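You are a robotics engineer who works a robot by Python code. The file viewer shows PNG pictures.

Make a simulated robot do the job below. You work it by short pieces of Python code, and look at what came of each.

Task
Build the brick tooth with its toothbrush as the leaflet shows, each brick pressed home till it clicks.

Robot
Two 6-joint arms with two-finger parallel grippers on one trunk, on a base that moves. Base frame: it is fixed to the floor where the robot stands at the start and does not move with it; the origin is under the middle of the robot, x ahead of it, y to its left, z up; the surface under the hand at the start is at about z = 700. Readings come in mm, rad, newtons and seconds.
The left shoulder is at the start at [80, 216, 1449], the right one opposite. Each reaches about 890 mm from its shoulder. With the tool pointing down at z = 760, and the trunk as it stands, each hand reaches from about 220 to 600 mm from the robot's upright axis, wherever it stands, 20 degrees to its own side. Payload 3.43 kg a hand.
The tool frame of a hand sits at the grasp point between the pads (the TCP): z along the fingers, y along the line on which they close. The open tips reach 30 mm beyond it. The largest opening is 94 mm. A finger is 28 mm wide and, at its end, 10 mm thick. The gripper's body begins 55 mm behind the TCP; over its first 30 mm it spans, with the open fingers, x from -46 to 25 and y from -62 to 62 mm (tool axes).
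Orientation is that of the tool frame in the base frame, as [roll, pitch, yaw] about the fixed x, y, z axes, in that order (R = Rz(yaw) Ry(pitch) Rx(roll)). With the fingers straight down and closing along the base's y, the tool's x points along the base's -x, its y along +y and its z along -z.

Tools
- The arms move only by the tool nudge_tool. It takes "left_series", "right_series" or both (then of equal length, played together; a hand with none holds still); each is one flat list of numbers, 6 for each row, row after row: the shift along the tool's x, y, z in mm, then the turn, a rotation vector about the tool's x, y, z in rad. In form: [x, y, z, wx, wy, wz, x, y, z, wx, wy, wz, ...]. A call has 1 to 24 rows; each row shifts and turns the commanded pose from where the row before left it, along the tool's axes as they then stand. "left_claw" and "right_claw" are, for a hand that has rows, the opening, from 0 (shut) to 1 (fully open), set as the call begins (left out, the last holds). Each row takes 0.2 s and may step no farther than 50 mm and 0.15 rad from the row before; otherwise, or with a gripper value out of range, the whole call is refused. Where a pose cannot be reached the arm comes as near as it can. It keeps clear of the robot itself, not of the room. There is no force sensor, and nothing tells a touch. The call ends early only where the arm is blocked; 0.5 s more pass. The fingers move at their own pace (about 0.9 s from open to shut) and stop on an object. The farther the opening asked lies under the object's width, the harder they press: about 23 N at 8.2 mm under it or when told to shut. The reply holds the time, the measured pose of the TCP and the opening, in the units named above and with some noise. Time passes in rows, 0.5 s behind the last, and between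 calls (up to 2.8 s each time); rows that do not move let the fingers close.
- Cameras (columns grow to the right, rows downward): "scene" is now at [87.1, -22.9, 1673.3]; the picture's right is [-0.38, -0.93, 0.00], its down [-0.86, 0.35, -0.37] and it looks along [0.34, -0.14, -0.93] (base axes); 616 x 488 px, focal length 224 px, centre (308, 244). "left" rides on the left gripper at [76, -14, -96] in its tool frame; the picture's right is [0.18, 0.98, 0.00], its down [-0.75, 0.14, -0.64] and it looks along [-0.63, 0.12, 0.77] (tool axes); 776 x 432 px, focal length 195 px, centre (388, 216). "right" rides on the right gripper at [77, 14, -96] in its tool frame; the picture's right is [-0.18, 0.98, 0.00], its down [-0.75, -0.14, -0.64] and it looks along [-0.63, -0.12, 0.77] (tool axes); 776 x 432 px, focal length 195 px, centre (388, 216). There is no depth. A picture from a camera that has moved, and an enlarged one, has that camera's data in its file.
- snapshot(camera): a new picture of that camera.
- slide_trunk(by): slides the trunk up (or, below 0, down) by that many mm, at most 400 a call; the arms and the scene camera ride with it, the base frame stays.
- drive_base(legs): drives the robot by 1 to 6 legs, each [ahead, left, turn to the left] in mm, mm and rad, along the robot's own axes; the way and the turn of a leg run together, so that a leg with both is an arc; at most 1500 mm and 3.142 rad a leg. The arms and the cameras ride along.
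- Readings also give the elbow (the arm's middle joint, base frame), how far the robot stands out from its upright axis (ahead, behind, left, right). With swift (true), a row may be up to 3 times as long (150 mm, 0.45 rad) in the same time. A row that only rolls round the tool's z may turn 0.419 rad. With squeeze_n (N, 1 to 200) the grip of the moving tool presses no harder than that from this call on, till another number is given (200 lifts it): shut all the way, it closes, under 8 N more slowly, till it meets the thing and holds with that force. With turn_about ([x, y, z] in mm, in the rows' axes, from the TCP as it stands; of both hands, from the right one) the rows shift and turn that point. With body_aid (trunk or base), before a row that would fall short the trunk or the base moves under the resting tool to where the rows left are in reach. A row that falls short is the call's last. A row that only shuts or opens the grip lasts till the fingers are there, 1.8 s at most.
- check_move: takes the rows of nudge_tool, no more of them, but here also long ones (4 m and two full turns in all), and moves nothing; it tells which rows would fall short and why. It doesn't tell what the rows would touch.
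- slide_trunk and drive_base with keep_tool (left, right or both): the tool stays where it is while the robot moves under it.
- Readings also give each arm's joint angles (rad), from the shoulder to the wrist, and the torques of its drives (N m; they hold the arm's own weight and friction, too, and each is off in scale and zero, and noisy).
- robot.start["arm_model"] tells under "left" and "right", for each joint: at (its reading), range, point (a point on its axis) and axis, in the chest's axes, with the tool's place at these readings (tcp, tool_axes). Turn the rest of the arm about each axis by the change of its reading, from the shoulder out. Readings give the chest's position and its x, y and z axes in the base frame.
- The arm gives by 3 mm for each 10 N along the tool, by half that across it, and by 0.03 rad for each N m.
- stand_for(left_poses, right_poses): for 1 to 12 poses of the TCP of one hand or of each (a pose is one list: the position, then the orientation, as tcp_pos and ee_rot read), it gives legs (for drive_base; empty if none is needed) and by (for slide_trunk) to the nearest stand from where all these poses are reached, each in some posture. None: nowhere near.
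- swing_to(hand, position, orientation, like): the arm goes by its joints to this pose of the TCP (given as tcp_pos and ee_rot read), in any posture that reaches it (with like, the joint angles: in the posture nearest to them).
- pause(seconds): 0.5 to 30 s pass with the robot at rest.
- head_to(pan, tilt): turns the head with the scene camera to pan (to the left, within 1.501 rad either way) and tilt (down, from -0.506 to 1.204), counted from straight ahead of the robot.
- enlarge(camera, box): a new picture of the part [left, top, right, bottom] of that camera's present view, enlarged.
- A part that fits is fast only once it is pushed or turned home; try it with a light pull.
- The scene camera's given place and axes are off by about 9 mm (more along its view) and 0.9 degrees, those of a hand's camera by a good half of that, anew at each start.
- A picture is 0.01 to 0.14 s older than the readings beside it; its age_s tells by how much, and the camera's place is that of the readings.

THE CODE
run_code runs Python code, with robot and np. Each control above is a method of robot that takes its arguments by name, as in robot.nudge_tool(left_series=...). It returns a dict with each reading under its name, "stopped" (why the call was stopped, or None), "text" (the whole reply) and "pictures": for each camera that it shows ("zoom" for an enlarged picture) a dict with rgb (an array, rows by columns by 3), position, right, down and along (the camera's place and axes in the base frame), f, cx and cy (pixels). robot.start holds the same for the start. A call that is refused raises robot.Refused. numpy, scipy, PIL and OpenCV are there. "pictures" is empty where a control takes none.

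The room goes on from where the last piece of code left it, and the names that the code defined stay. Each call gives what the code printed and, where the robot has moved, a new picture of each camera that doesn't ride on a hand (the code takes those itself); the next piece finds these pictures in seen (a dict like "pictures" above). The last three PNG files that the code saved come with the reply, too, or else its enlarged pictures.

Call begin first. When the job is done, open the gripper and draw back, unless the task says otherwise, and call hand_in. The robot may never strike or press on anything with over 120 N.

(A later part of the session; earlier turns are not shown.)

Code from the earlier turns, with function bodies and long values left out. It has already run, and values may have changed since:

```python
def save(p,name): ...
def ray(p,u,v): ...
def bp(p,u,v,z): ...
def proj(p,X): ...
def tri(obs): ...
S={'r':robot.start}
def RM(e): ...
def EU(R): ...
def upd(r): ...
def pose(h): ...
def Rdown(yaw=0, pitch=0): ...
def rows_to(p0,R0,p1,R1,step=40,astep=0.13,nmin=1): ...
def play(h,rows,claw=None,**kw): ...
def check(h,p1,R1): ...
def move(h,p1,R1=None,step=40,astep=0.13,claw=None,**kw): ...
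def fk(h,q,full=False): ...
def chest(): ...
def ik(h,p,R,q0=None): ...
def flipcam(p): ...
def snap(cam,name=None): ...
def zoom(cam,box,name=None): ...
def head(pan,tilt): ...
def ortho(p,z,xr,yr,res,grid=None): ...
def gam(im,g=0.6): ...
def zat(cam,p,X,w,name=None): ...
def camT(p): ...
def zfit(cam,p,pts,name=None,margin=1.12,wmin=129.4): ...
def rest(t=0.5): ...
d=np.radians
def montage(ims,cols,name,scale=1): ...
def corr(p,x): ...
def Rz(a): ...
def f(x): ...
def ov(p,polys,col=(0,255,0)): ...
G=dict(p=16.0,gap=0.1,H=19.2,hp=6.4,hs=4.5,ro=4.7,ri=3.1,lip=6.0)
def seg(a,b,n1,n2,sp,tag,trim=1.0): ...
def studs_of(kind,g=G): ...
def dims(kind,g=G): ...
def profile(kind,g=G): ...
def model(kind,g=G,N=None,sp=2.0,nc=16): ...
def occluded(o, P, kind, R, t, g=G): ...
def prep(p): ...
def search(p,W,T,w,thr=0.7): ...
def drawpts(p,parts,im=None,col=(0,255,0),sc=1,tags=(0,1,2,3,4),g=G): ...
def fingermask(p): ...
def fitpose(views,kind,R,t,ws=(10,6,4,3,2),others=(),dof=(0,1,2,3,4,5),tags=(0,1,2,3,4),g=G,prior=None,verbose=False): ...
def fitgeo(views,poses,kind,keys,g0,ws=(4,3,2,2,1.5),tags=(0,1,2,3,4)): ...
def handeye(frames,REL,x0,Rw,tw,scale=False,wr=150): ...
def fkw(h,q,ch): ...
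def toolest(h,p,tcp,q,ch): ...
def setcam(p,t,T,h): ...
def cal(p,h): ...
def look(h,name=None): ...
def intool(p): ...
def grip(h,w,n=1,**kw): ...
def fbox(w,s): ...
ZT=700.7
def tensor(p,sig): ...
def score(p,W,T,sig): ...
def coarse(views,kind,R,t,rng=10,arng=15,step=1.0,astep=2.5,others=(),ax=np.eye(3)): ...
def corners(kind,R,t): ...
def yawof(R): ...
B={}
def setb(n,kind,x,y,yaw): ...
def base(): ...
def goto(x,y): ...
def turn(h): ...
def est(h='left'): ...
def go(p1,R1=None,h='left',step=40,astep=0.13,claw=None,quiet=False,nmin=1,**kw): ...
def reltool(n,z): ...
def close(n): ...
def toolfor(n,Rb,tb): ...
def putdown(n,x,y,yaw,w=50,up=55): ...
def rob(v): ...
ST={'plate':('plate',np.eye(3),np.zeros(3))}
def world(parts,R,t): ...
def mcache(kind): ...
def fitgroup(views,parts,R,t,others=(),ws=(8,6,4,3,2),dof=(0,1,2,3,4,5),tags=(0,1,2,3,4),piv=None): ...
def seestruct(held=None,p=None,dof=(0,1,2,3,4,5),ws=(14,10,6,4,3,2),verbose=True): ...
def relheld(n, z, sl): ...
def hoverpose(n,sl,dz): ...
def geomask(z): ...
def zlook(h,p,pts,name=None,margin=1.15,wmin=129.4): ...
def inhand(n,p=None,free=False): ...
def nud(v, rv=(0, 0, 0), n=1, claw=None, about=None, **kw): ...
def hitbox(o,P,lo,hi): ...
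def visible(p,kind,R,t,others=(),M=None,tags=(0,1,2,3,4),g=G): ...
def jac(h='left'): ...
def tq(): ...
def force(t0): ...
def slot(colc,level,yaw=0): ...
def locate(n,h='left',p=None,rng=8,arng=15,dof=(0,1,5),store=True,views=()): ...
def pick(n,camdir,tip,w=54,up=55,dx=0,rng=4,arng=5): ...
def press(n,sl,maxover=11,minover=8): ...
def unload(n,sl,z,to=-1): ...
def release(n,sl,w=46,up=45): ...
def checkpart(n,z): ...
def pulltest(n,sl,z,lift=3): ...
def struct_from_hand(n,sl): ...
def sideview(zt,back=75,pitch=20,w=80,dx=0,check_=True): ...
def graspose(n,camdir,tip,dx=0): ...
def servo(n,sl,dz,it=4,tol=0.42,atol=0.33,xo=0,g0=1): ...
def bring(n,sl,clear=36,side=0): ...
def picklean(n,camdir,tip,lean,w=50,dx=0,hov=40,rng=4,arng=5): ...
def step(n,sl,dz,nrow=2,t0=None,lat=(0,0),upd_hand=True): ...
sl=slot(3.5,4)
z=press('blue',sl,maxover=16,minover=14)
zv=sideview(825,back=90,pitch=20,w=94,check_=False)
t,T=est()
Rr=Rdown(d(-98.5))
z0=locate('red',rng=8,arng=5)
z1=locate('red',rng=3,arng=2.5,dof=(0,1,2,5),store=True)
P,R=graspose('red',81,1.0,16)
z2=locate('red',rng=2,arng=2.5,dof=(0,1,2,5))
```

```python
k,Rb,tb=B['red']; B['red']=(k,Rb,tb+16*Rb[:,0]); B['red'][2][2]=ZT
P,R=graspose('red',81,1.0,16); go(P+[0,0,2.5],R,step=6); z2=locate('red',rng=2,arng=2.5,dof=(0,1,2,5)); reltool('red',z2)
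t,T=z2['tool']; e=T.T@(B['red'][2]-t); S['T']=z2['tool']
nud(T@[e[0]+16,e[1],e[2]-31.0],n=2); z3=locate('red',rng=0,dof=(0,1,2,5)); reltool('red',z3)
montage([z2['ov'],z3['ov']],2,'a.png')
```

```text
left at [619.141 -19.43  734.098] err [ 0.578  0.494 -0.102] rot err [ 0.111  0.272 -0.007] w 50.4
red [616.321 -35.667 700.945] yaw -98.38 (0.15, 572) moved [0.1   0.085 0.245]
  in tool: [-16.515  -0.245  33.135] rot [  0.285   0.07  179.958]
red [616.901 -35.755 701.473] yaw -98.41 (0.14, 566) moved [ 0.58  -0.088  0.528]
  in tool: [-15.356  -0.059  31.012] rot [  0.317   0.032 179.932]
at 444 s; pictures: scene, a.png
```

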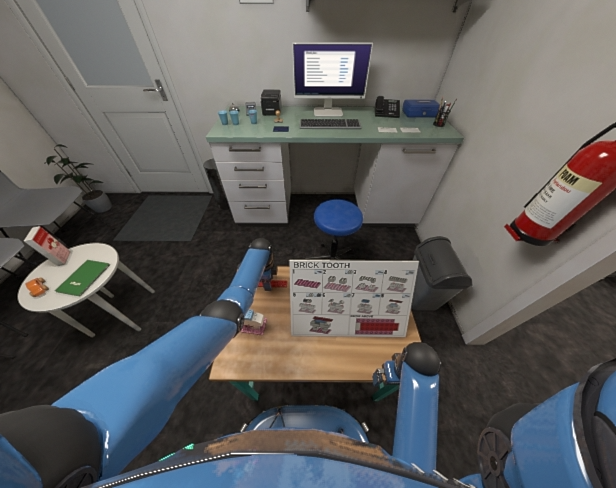

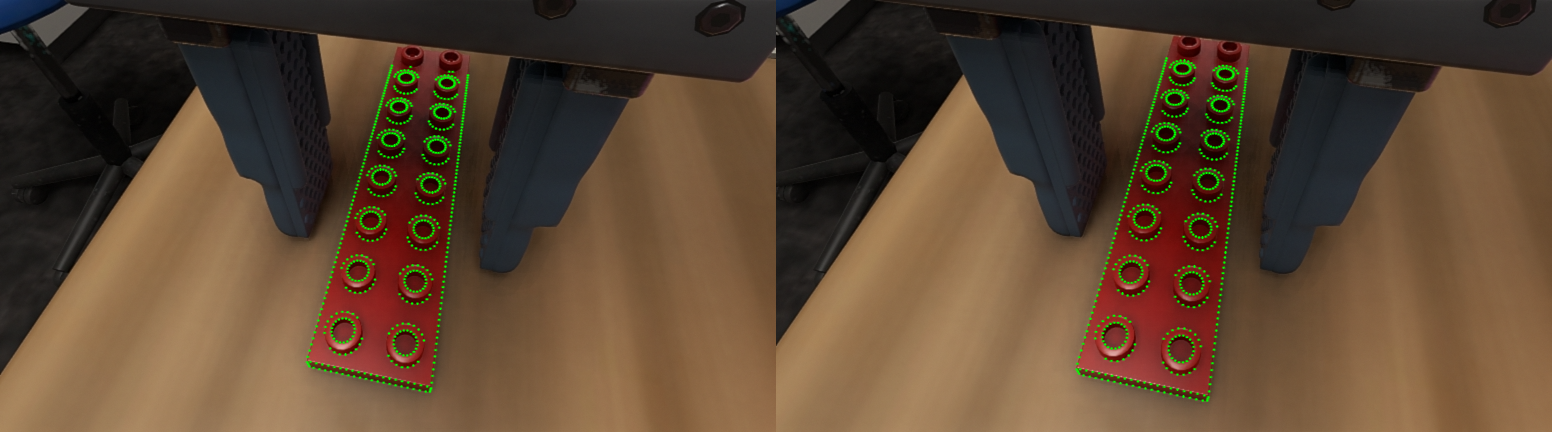

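```python
close('red'); t,T=est(); go(t+[0,0,30],step=8,quiet=True); za=inhand('red'); go([600,40,785],quiet=True)
upd(robot.slide_trunk(by=95)); print(pose('left')[0],chest()[0])
sl=slot(4.5,5); P,R=hoverpose('red',sl,30); print(P,ik('left',P,R))
zb=bring('red',sl,30)
montage([z['ov'] for z in [za]+zb],2,'a.png')
```

```text
left width 31.0
red in hand free [-15.856  -0.1    29.949] [-0.158 -0.07   0.165] (0.17, 504) | square [-15.868   0.     30.   ] pitch -0.04 (0.21, 500)
[601.4  39.2 878. ] [ -24.1  -90.9 1390.6]
[446.724  60.133 863.282] (array([-0.018,  0.039,  0.   ,  1.768, -0.001, -1.806, -1.69 ]), np.float64(1.8750365661914482e-13))
red in hand free [-15.893  -0.064  30.004] [-0.149 -0.164  0.137] (0.19, 507) | square [-15.882   0.     30.012] pitch -0.11 (0.22, 506)
struct [447.846  60.343 700.821] yaw -105.20 tilt [ 0.24  -0.171] (0.15, 431)
  held vs slot [-1.331 -0.537 12.289] rot [ 0.159 -0.462 -0.115]
  held vs slot [1.323 0.091 8.671] rot [ 0.045  0.361 -0.07 ]
  held vs slot [-0.176  0.31   7.372] rot [-0.009  0.08  -0.051]
at 453 s; pictures: scene, a.png
```

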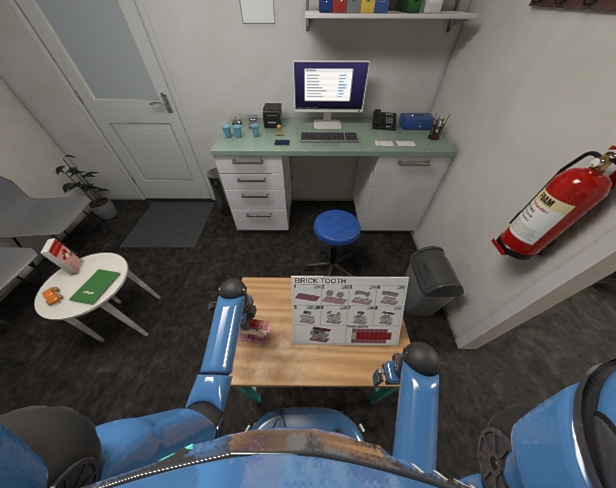

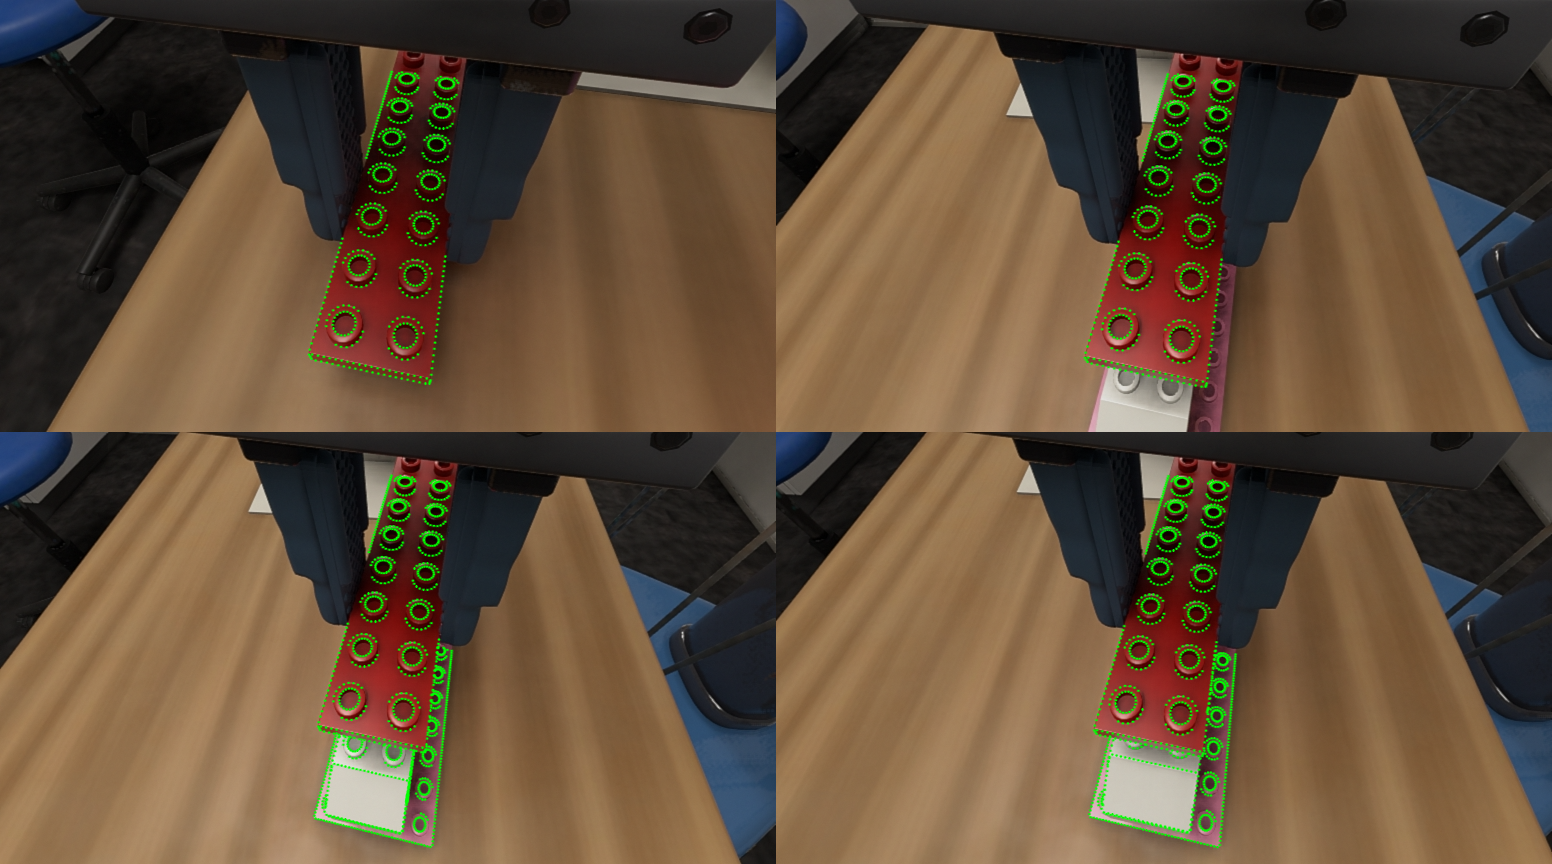

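```python
S['minz']=28.6
z=press('red',sl,maxover=12,minover=10); save(z,'a.png')
```

```text
cmd 3.0 F [-0. -0. -2.] hand z 30.01  held vs slot [-0.466  0.053  3.664] rot [ 0.016 -0.031  0.151]
cmd 0.0 F [  1.  -0. -11.] hand z 30.02  held vs slot [-0.435  0.301  3.051] rot [0.057 0.011 0.245]
cmd -2.0 F [  1.  -1. -13.] hand z 30.02  held vs slot [-0.421  0.295  2.86 ] rot [0.051 0.01  0.223]
cmd -4.0 F [  3.  -2. -20.] hand z 30.02  held vs slot [-0.431  0.338  2.475] rot [0.097 0.075 0.22 ]
cmd -6.0 F [  5.  -2. -21.] hand z 30.02  held vs slot [-0.383  0.292  0.398] rot [0.129 0.148 0.213]
cmd -8.0 F [  2.  -1. -20.] hand z 30.00  held vs slot [-0.403  0.304  0.408] rot [0.177 0.106 0.223]
cmd -10.0 F [  4.  -3. -27.] hand z 29.72  held vs slot [-0.415  0.303  0.288] rot [ 0.108 -0.394  0.202]
at 458 s; pictures: scene, a.png
```

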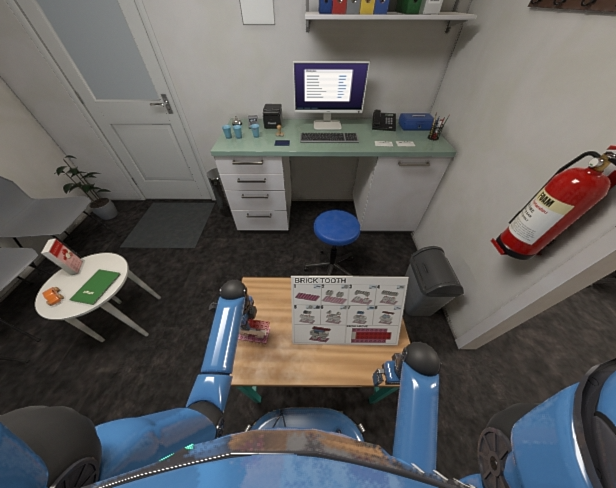

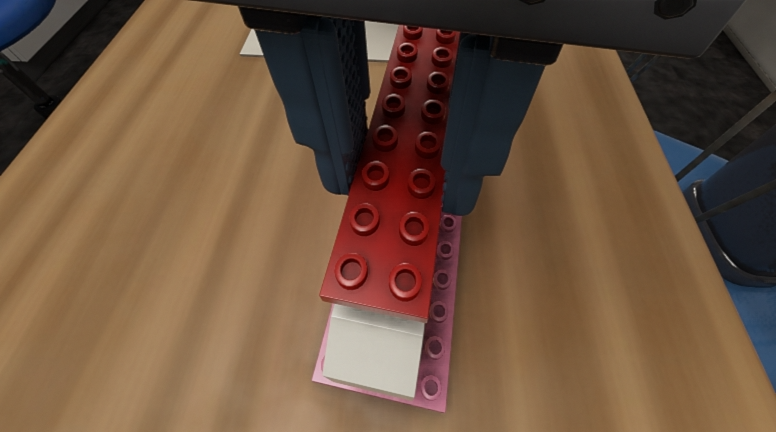

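```python
z=unload('red',sl,z,to=-0.5); zr=release('red',sl,w=46,up=30)
_,R,t=B['plate']; Rl=Rz(d(yawof(R))); top=t+R@[0,0,sl[1][2]+G['hp']+G['hs']]; Rt=Rdown(d(yawof(R))); print(top)
grip('left',6,n=2); go(top+[0,0,30+6],Rt,step=10)
def tiprel():
    z=seestruct(ws=(8,5,3,2),verbose=False); R,t=z['st']; tt,T=z['tool']; S['T']=z['tool']; e=R.T@(tt+30*T[:,2]-t)-[0,0,sl[1][2]+G['hp']+G['hs']]; print('tip vs stud tops',e,'struct',t,np.degrees(R[:2,2])); return z,e
z,e=tiprel(); save({'rgb':z['ov']},'a.png')
```

```text
cmd -0.2 F  hand z 29.70  held vs slot [-0.43   0.246  0.353] rot [ 0.069 -0.36   0.191]
left width 46.2
struct [447.651  60.188 700.907] yaw -105.45 tilt [ 0.237 -0.162] (0.21, 1085)
  check red [-0.365  0.121  0.193] [ 0.021 -0.332  0.039] (0.17, 442) (0.21, 640)
[448.116  59.87  813.298]
left width 6.0
left at [447.935  59.622 849.455] err [-0.181 -0.249  0.157] rot err [0.076 0.15  0.148] w 6.0
tip vs stud tops [-0.007 -0.319  6.235] struct [447.682  60.002 700.827] [ 0.232 -0.209]
at 463 s; pictures: scene, a.png
```

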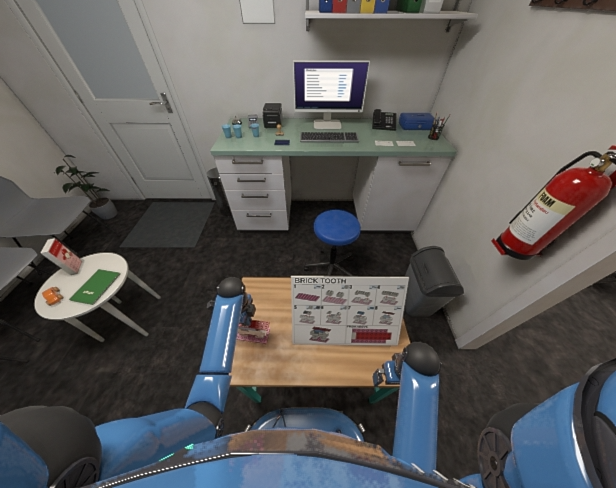

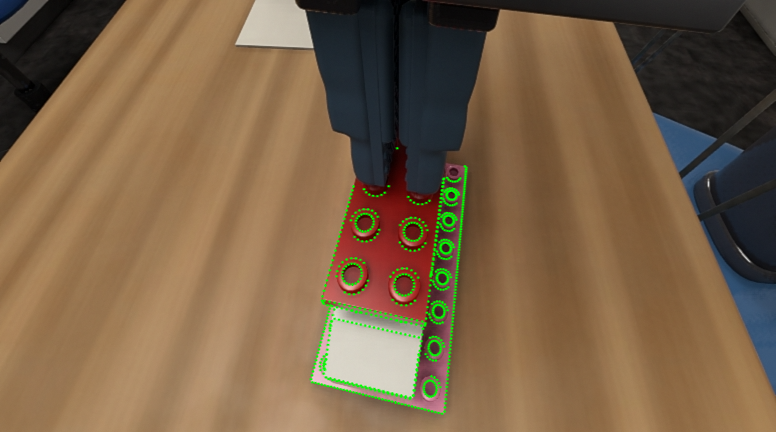

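```python
t0=tq(); tot=0
for dz in (6,3,3,3,3,2.5):
    r=nud([0,0,-dz],n=3); tot+=dz; print('down',tot,'F',force(t0).round(0),end=' '); z,e=tiprel()
    if r.get('stopped') or abs(e[:2]).max()>2.5 or abs(np.degrees(z['st'][0][:2,2])).max()>1.5: print('stop'); break
save({'rgb':z['ov']},'a.png')
nud([0,0,tot-6],n=5); nud([0,0,30],n=3); grip('left',46,n=2); z=seestruct(); checkpart('red',z);
```

```text
down 6 F [-3. -0.  4.] tip vs stud tops [-0.154  0.114 -0.039] struct [447.349  60.712 700.731] [ 0.208 -0.203]
down 9 F [ 0. -1. -7.] tip vs stud tops [-0.158  0.019 -0.093] struct [447.697  60.927 700.566] [ 0.211 -0.245]
down 12 F [ -0.  -2. -11.] tip vs stud tops [-0.174  0.037 -0.118] struct [447.69   60.921 701.006] [ 0.235 -0.246]
down 15 F [  2.  -4. -19.] tip vs stud tops [-0.151  0.028 -0.125] struct [448.026  60.953 700.636] [ 0.228 -0.242]
down 18 F [  0.  -3. -27.] tip vs stud tops [-0.168  0.024 -0.137] struct [447.608  60.531 700.765] [ 0.227 -0.264]
down 20.5 F [  1.  -5. -32.] tip vs stud tops [-0.146  0.041 -0.15 ] struct [447.338  60.92  701.127] [ 0.241 -0.259]
left width 46.2
struct [447.766  59.596 701.241] yaw -105.42 tilt [ 0.213 -0.193] (0.21, 1095)
  check red [-0.4    0.096  0.187] [-0.035 -0.348  0.029] (0.18, 463) (0.2, 635)
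at 472 s; pictures: scene, a.png
```

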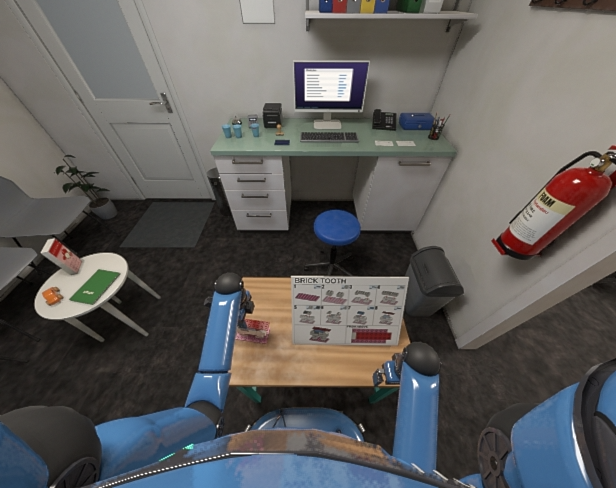

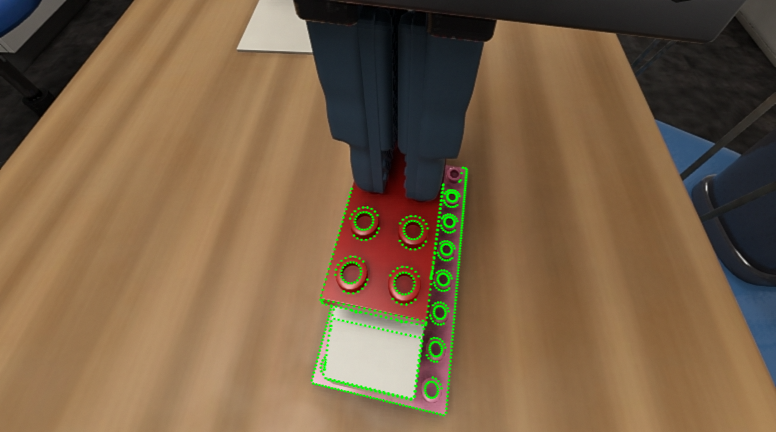

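```python
t,T=est(); go([t[0],t[1],885],quiet=True); go([350,85,880],claw=1,quiet=True)
_,R,t=B['plate']; P=t-R[:,1]*105+R[:,0]*8; P[2]=832; Rt=Rdown(d(yawof(R)+90),d(22)); print(check('left',P,Rt))
go([P[0],P[1],870],Rt,quiet=True); go(P,Rt); zv=seestruct(); p=look('left')
R,t=zv['st']
z1=zlook('left',p,np.array([[-48,-16,75],[48,-16,75],[48,-16,112],[-48,-16,112]])@R.T+t,margin=1.05)
montage([zv['rgb'],z1['rgb']],1,'a.png',1.6); checkpart('red',zv);
```

```text
every row is in reach
left at [344.539  80.011 833.386] err [0.118 0.201 1.386] rot err [ 0.089 -0.147 -0.006] w 93.4
struct [447.106  59.723 701.365] yaw -105.37 tilt [ 0.272 -0.109] (0.41, 2043)
  check red [0.053 0.388 0.021] [0.812 0.112 0.224] (0.34, 1426) (0.57, 618)
at 478 s; pictures: scene, a.png
```

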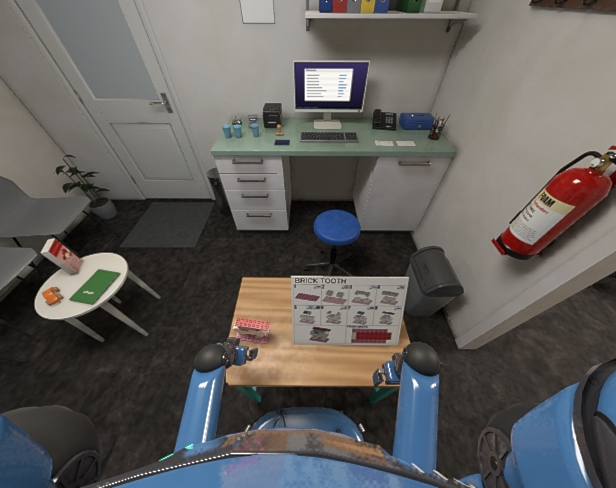

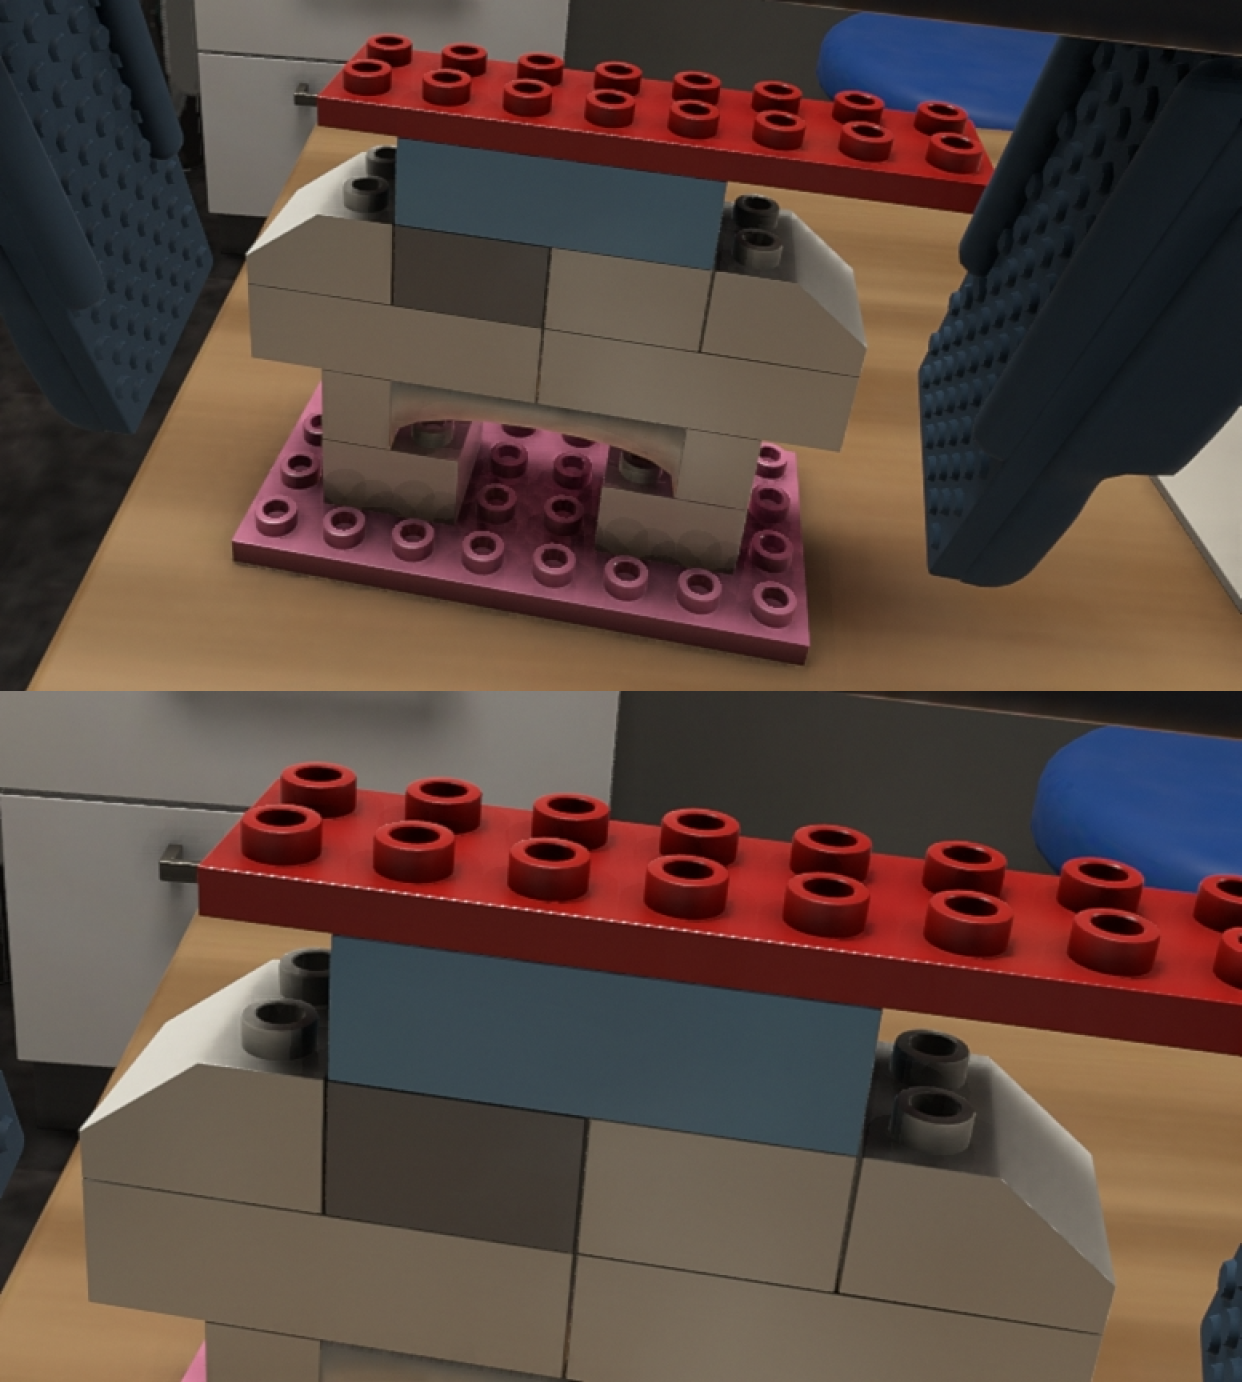

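```python
t,T=est(); go([t[0],t[1],885],quiet=True); _,R,t=B['plate']; Rt=Rdown(d(yawof(R))); go([400,70,885],Rt,claw=48/94,quiet=True)
c=t+R@[0,0,sl[1][2]]; go(c+[0,0,30+40],Rt,quiet=True); z=seestruct(); R,t=z['st']; c=t+R@[0,0,sl[1][2]]
go(c+[0,0,30+12],Rt,step=12,quiet=True)
for i in range(3):
    z=seestruct(verbose=False); R,t=z['st']; tt,T=z['tool']; S['T']=z['tool']; e=R.T@(tt+30*T[:,2]-t)-[0,0,sl[1][2]+1.8]; print('tips vs aim',e)
    if abs(e).max()<0.6: break
    nud(-R@e*(1 if i==0 else 0.7),n=2)
z=seestruct(verbose=False); R,t=z['st']; tt,T=z['tool']; print('tips above red bottom',(R.T@(tt+30*T[:,2]-t))[2]-sl[1][2])
del ST['red']; B['red']=('red',R@sl[0],t+R@sl[1]); close('red'); zh=inhand('red'); z=seestruct('red'); z['rel']=relheld('red',z,sl); z0=z['st'][1][2]; S['T']=z['tool']
nud([0,0,3],n=2); struct_from_hand('red',sl); z=seestruct('red'); relheld('red',z,sl); print('plate rose by',z['st'][1][2]-z0)
nud([0,0,-4],n=3); struct_from_hand('red',sl); z2=seestruct('red'); relheld('red',z2,sl)
zr=release('red',sl,w=50,up=40); montage([z['ov'],zr['ov']],2,'a.png')
```

```text
struct [447.233  59.725 700.623] yaw -105.36 tilt [ 0.152 -0.181] (0.22, 1151)
tips vs aim [-0.41   0.314  8.737]
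tips vs aim [0.517 0.464 0.842]
tips vs aim [-0.426  0.369  0.813]
tips above red bottom 1.2691604088280712
left width 30.6
red in hand free [-16.398  -0.083  31.75 ] [ 0.26  -0.082  0.055] (0.19, 513) | square [-16.42    0.     31.793] pitch -0.09 (0.22, 514)
struct [448.293  60.619 701.107] yaw -105.48 tilt [ 0.067 -0.434] (0.15, 342)
  held vs slot [-0.451  0.26   0.304] rot [ 0.258 -0.443  0.138]
struct [448.157  60.565 703.585] yaw -105.48 tilt [ 0.104 -0.495] (0.15, 341)
  held vs slot [-0.463  0.253  0.343] rot [ 0.284 -0.454  0.152]
plate rose by 2.4781420613484215
struct [448.088  60.436 701.058] yaw -105.48 tilt [ 0.069 -0.431] (0.18, 342)
  held vs slot [-0.456  0.242  0.346] rot [ 0.291 -0.437  0.142]
left width 50.0
struct [447.822  60.193 701.622] yaw -105.34 tilt [ 0.246 -0.165] (0.2, 1100)
  check red [-0.392  0.222  0.158] [-0.105 -0.318  0.071] (0.2, 523) (0.2, 634)
at 490 s; pictures: scene, a.png
```

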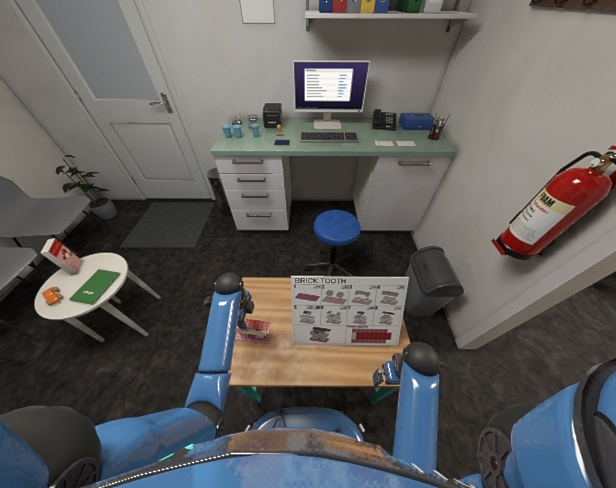

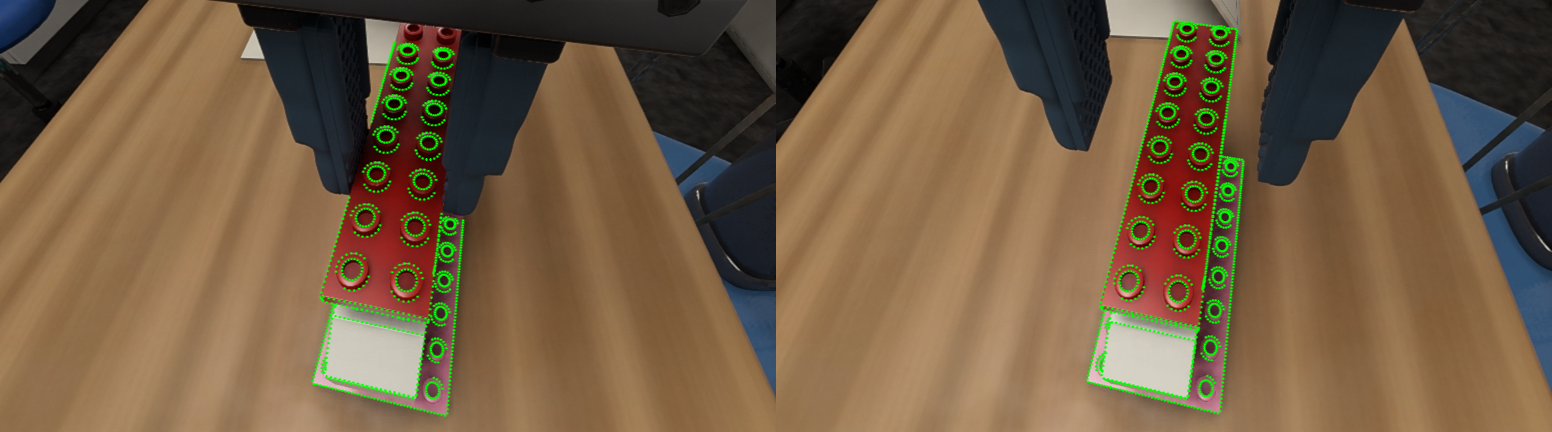

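```python
t,T=est(); go([t[0],t[1]+10,890],quiet=True); go([340,110,890],Rdown(d(-15)),claw=1,quiet=True)
_,R,t=B['plate']; P=t-R[:,1]*125; P[2]=845; go(P,Rdown(d(yawof(R)+90),d(20)),quiet=True); zv=seestruct(); save(zv,'a.png')
go([310,130,880],Rdown(base()[2]),quiet=True); upd(robot.slide_trunk(by=60)); rest(2)
zoom('scene',[215,255,425,400],'b.png'); print(S['r']['left_tcp_pos'],S['r']['right_tcp_pos'],S['r']['left_gripper_width'],S['r']['right_gripper_width'])
```

```text
struct [447.713  60.261 701.39 ] yaw -105.41 tilt [ 0.238 -0.122] (0.39, 2073)
[309.6, 129.8, 938.4] [188.7, -394.0, 938.0] 93.7 94.0
at 499 s; pictures: scene, a.png, b.png
```

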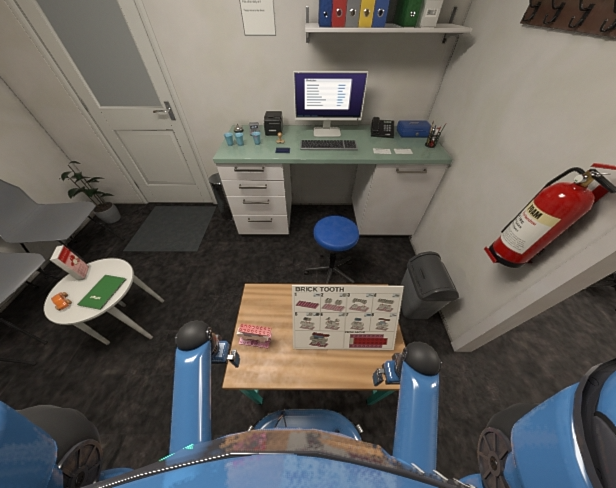

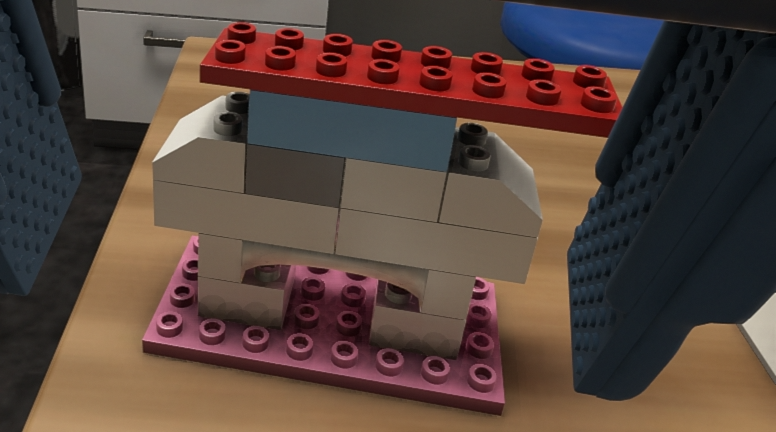

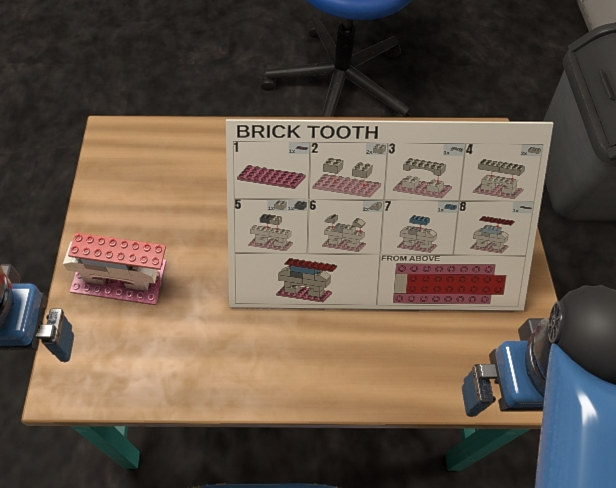

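Request:
hand_in()

```text
Handed in.
```

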